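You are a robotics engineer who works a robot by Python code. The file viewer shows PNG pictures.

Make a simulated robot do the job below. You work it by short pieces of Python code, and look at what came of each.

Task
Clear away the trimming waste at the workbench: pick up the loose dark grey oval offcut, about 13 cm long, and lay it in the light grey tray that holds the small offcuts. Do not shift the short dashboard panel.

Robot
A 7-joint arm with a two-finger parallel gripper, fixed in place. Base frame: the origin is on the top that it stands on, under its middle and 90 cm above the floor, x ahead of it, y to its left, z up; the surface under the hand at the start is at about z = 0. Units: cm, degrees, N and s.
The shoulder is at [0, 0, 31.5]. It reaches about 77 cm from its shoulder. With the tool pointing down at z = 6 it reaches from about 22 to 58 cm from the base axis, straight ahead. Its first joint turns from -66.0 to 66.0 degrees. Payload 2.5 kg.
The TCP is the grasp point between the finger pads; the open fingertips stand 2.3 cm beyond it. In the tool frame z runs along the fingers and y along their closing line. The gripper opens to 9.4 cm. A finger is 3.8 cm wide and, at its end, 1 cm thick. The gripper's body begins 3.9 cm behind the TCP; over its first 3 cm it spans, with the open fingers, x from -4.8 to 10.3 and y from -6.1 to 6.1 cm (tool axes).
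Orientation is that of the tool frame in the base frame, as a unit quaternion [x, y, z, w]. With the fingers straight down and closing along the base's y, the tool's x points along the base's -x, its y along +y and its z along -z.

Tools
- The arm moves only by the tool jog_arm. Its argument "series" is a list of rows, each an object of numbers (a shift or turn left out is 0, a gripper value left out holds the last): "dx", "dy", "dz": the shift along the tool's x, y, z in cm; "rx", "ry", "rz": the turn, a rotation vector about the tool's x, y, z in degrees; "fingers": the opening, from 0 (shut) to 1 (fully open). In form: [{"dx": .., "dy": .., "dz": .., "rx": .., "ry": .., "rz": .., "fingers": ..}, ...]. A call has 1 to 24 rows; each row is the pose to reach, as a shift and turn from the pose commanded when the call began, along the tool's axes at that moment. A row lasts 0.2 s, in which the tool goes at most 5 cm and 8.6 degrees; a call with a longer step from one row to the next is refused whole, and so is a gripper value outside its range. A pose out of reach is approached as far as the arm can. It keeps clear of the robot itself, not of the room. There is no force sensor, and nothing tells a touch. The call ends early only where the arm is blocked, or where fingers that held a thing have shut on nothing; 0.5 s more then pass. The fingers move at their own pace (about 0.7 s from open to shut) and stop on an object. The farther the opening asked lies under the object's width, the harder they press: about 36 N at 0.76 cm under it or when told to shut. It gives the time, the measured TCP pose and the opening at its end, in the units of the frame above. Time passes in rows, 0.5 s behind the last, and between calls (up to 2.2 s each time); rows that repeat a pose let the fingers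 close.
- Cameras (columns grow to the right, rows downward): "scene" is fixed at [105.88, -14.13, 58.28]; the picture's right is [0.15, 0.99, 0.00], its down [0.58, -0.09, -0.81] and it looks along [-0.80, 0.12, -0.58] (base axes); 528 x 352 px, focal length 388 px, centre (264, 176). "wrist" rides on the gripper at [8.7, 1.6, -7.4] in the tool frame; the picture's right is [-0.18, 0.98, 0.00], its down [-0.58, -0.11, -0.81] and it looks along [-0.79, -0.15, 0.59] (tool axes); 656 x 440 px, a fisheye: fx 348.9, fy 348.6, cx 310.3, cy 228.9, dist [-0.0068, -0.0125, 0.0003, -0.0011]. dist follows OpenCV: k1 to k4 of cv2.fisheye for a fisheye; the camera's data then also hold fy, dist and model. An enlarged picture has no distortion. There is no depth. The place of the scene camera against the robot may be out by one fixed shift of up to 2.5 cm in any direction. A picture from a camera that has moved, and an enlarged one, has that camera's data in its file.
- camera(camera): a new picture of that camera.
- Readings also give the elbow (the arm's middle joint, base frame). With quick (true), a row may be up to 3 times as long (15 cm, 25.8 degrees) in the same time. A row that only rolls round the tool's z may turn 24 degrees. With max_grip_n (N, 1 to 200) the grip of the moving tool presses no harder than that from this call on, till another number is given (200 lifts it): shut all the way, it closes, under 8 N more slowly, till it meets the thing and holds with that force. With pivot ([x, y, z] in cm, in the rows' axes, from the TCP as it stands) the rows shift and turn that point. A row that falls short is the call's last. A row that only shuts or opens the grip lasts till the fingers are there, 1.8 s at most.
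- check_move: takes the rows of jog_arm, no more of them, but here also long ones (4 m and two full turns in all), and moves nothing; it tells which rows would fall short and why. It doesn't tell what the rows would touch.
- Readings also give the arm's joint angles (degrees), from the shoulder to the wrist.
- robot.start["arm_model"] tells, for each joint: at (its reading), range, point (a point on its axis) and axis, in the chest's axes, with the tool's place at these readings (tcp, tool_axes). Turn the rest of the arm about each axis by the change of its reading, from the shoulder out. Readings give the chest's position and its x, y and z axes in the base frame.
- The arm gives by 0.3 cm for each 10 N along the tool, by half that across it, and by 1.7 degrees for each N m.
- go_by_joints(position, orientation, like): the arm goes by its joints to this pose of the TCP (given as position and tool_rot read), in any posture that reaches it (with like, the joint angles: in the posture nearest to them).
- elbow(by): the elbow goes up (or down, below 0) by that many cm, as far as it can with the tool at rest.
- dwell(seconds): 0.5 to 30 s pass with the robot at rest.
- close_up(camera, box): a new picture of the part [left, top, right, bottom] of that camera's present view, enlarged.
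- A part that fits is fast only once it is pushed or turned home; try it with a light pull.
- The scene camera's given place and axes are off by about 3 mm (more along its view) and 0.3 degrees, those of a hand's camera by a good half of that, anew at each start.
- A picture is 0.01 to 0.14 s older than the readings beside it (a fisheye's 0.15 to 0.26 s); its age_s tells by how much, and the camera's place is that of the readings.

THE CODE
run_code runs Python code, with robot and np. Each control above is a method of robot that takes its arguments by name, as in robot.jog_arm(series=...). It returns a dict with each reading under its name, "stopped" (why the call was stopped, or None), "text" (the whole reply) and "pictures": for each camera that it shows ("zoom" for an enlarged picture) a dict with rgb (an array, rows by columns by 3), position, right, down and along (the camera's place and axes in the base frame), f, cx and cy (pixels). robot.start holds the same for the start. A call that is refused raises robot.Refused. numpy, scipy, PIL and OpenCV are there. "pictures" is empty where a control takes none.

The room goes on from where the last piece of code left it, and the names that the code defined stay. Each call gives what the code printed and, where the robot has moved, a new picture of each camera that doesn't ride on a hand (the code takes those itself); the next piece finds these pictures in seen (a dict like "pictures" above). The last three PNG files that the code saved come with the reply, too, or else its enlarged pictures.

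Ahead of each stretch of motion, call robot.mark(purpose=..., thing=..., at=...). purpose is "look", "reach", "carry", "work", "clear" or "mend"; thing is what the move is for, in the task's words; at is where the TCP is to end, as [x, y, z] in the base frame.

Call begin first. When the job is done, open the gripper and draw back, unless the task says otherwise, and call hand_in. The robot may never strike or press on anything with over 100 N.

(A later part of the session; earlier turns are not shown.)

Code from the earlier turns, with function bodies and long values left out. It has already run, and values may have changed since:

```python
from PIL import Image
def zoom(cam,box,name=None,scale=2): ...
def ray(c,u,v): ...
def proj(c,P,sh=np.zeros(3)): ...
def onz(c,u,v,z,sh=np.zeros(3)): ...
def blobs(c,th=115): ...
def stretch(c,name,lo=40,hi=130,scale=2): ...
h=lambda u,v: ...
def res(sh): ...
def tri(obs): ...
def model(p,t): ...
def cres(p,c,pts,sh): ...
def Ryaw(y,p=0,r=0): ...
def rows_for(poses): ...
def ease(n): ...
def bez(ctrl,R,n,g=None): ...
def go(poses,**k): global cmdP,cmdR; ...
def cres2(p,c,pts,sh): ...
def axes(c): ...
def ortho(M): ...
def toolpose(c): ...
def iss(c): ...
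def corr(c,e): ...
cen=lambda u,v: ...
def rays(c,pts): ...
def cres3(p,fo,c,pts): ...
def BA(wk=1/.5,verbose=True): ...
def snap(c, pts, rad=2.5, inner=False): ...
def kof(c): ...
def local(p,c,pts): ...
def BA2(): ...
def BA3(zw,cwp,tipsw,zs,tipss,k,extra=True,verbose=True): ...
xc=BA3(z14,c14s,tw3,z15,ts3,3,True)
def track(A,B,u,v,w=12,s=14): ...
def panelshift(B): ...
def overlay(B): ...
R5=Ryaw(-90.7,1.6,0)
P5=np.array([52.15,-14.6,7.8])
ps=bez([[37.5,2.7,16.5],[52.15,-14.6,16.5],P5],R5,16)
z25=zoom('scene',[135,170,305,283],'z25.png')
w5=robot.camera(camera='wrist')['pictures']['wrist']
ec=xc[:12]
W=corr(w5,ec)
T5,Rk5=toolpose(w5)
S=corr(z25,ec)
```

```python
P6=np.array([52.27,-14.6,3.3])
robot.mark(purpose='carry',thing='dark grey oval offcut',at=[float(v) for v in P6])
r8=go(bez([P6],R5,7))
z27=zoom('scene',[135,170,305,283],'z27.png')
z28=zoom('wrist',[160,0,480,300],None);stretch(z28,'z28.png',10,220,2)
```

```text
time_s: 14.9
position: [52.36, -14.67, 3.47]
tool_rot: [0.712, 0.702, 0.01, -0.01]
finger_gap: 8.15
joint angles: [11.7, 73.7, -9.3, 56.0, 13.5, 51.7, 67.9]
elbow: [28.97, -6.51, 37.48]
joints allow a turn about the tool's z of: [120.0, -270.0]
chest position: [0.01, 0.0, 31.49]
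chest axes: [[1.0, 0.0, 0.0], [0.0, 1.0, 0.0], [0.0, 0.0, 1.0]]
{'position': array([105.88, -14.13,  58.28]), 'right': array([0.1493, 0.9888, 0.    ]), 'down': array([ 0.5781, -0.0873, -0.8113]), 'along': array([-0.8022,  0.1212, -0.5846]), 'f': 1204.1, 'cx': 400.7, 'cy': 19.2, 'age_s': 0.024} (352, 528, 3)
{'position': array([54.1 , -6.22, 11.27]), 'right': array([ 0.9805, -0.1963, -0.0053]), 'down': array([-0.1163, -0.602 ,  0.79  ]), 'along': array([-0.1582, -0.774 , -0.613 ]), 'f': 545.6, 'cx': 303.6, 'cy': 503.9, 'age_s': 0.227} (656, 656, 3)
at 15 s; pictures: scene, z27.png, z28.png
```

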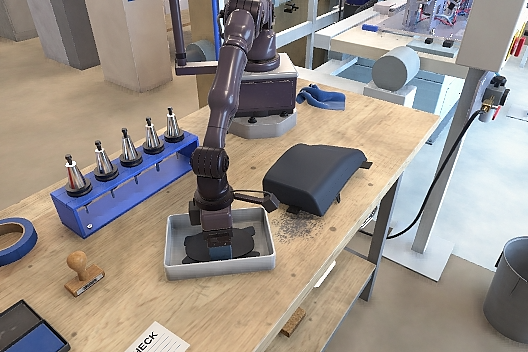

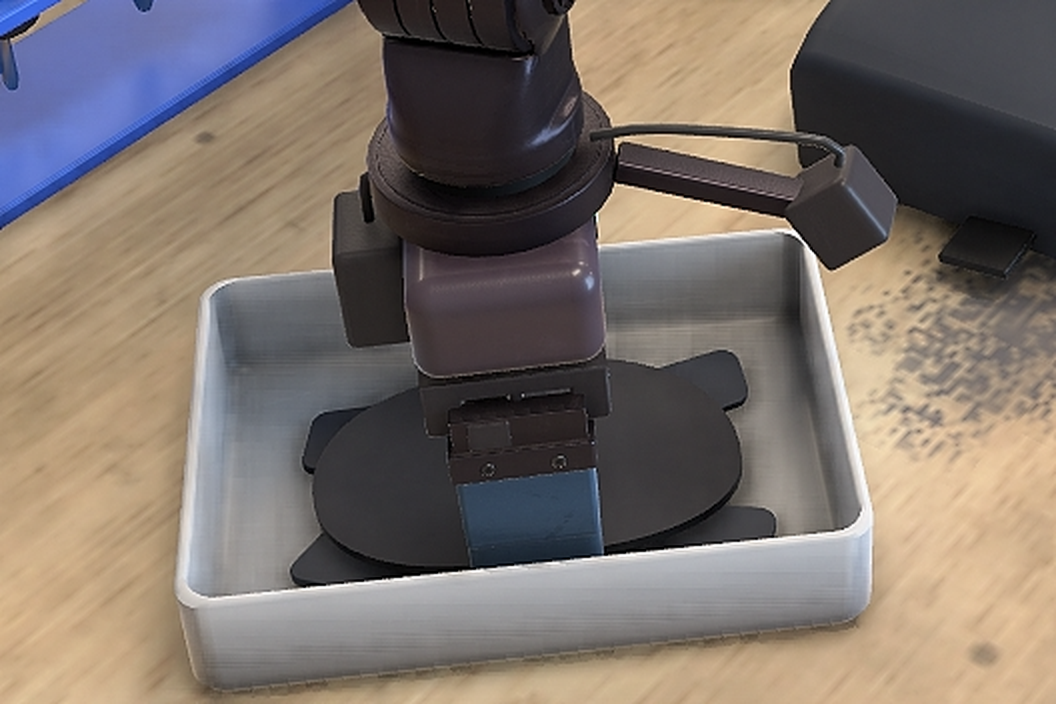

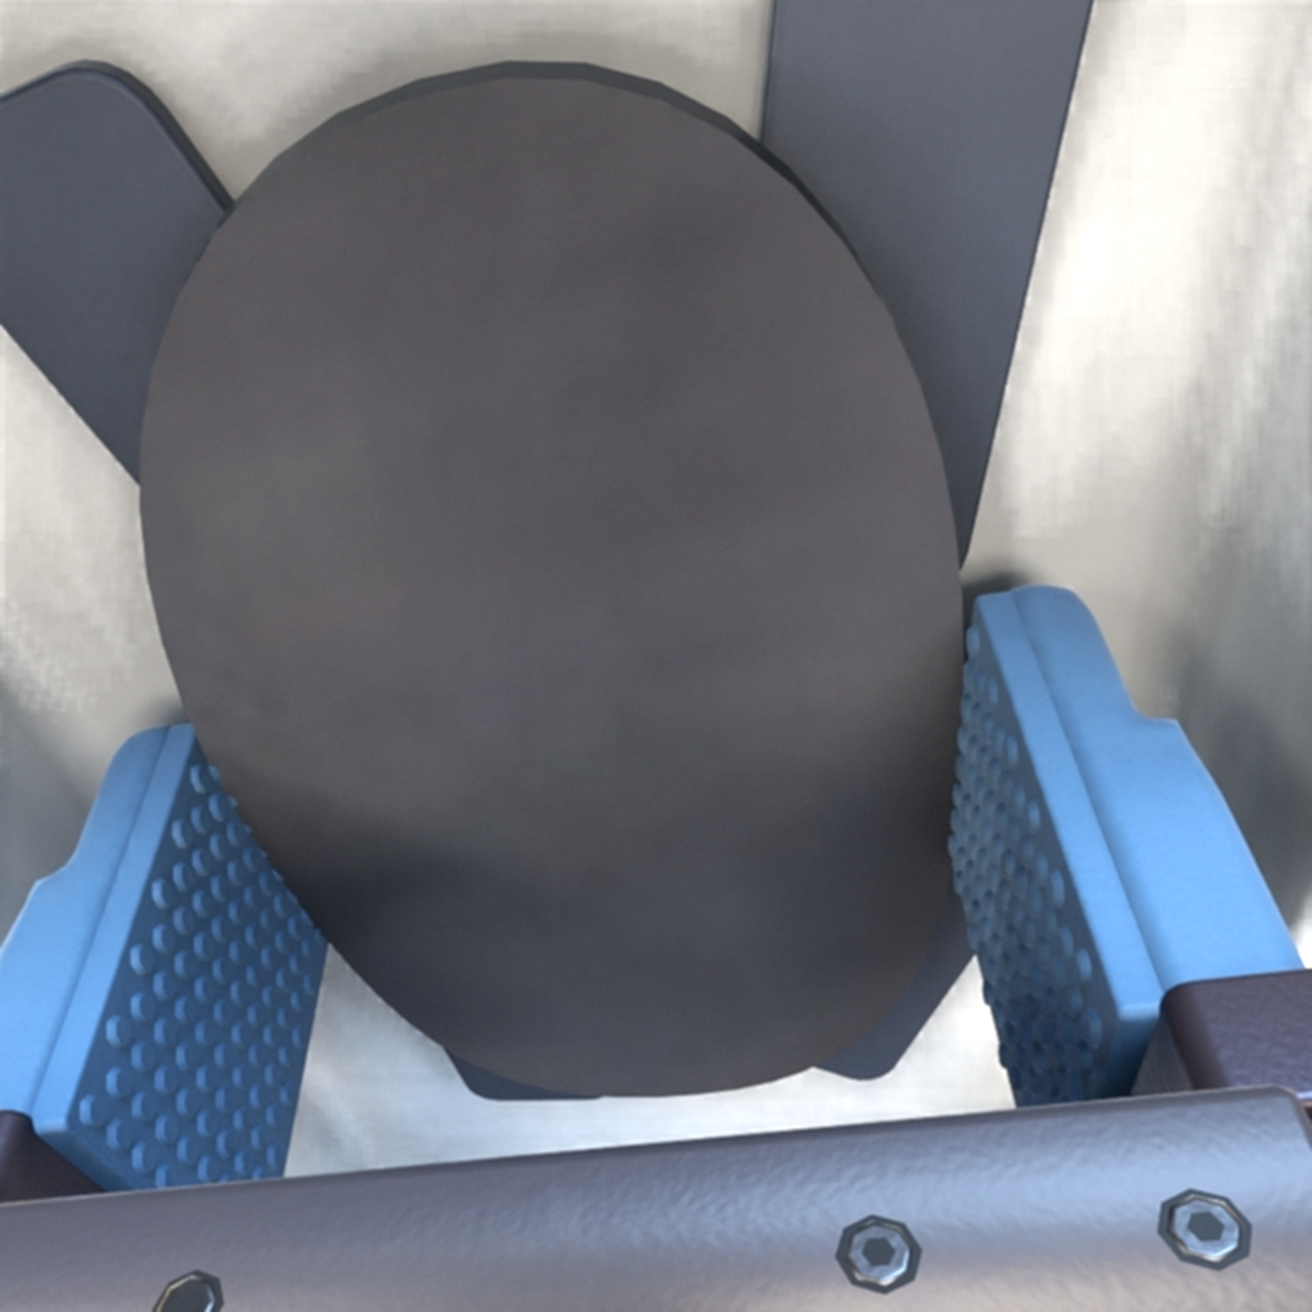

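```python
P7=np.array([49.5,-14.6,19.0])
robot.mark(purpose='clear',thing='dark grey oval offcut',at=[float(v) for v in P7])
up=bez([P6+[0,0,9],P7],R5,9)
up=[(P,R,0.97 if P[2]<7 else 1.0) for P,R,_ in up]
r9=go([(P6,R5,0.97)]+up)
z29=zoom('scene',[135,170,305,283],'z29.png')
z30=zoom('scene',[250,130,385,220],'z30.png');panelshift(z30)
w6=robot.camera(camera='wrist')['pictures']['wrist'];Image.fromarray(w6['rgb']).save('w6.png')
```

```text
time_s: 17.5
position: [49.47, -14.82, 18.98]
tool_rot: [0.712, 0.702, 0.01, -0.01]
finger_gap: 9.13
joint angles: [10.4, 49.9, -11.5, 71.2, 11.9, 60.5, 66.9]
elbow: [23.99, -4.87, 48.87]
joints allow a turn about the tool's z of: [120.0, -270.0]
chest position: [0.01, 0.0, 31.49]
chest axes: [[1.0, 0.0, 0.0], [0.0, 1.0, 0.0], [0.0, 0.0, 1.0]]
{'position': array([105.88, -14.13,  58.28]), 'right': array([0.1493, 0.9888, 0.    ]), 'down': array([ 0.5781, -0.0873, -0.8113]), 'along': array([-0.8022,  0.1212, -0.5846]), 'f': 1204.1, 'cx': 400.7, 'cy': 19.2, 'age_s': 0.029} (352, 528, 3)
{'position': array([105.88, -14.13,  58.28]), 'right': array([0.1493, 0.9888, 0.    ]), 'down': array([ 0.5781, -0.0873, -0.8113]), 'along': array([-0.8022,  0.1212, -0.5846]), 'f': 1516.3, 'cx': 54.8, 'cy': 179.9, 'age_s': 0.029} (352, 528, 3)
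near-left corner [0.5  0.75] 0.99 [39.3 -4.3  1.5] [ 0.07  0.02 -0.  ]
tab [0.25 0.75] 0.99 [44.8 -0.2  1.2] [0.06 0.   0.  ]
near-right corner [0.25 1.25] 0.98 [47.7  6.7  1.5] [ 0.1  -0.01 -0.  ]
leg [0.75 1.25] 0.98 [42.  12.3  0. ] [0.12 0.01 0.  ]
far tab [1.75 1.25] 0.97 [30.7 24.3  2. ] [0.15 0.06 0.  ]
far-left top [0.75 0.75] 0.98 [27.1  6.4  7. ] [0.1  0.03 0.  ]
at 18 s; pictures: scene, z29.png, z30.png, w6.png
```

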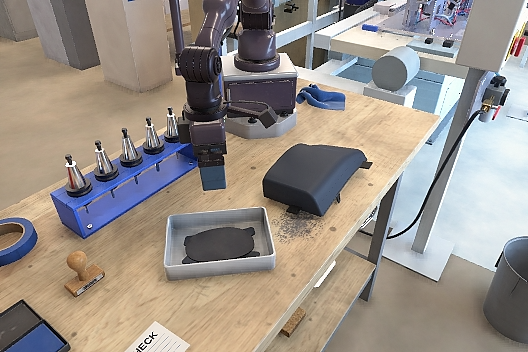

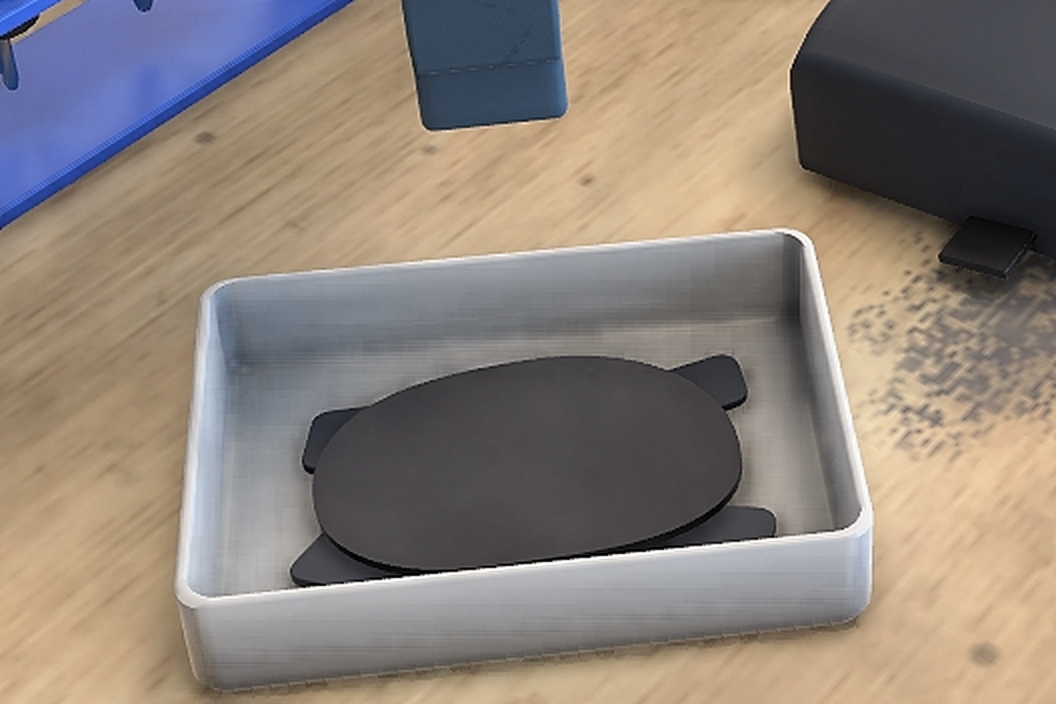

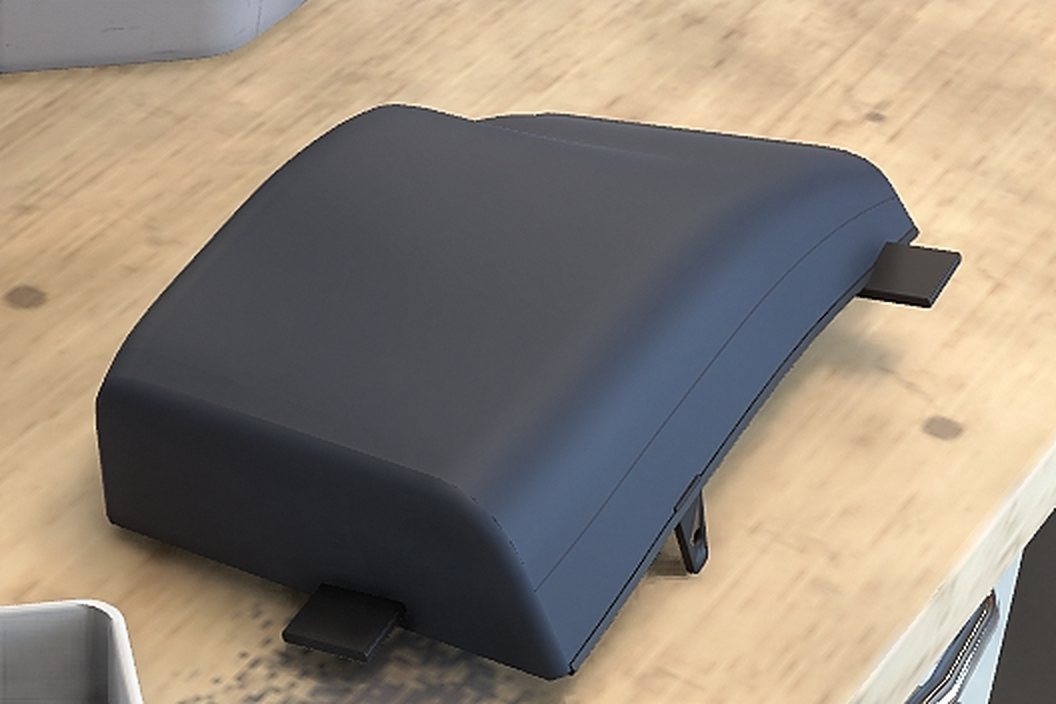

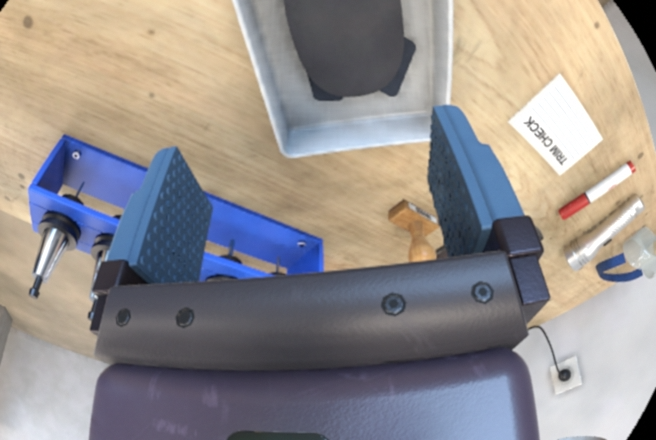

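Request:
hand_in()

```text
Handed in.
```

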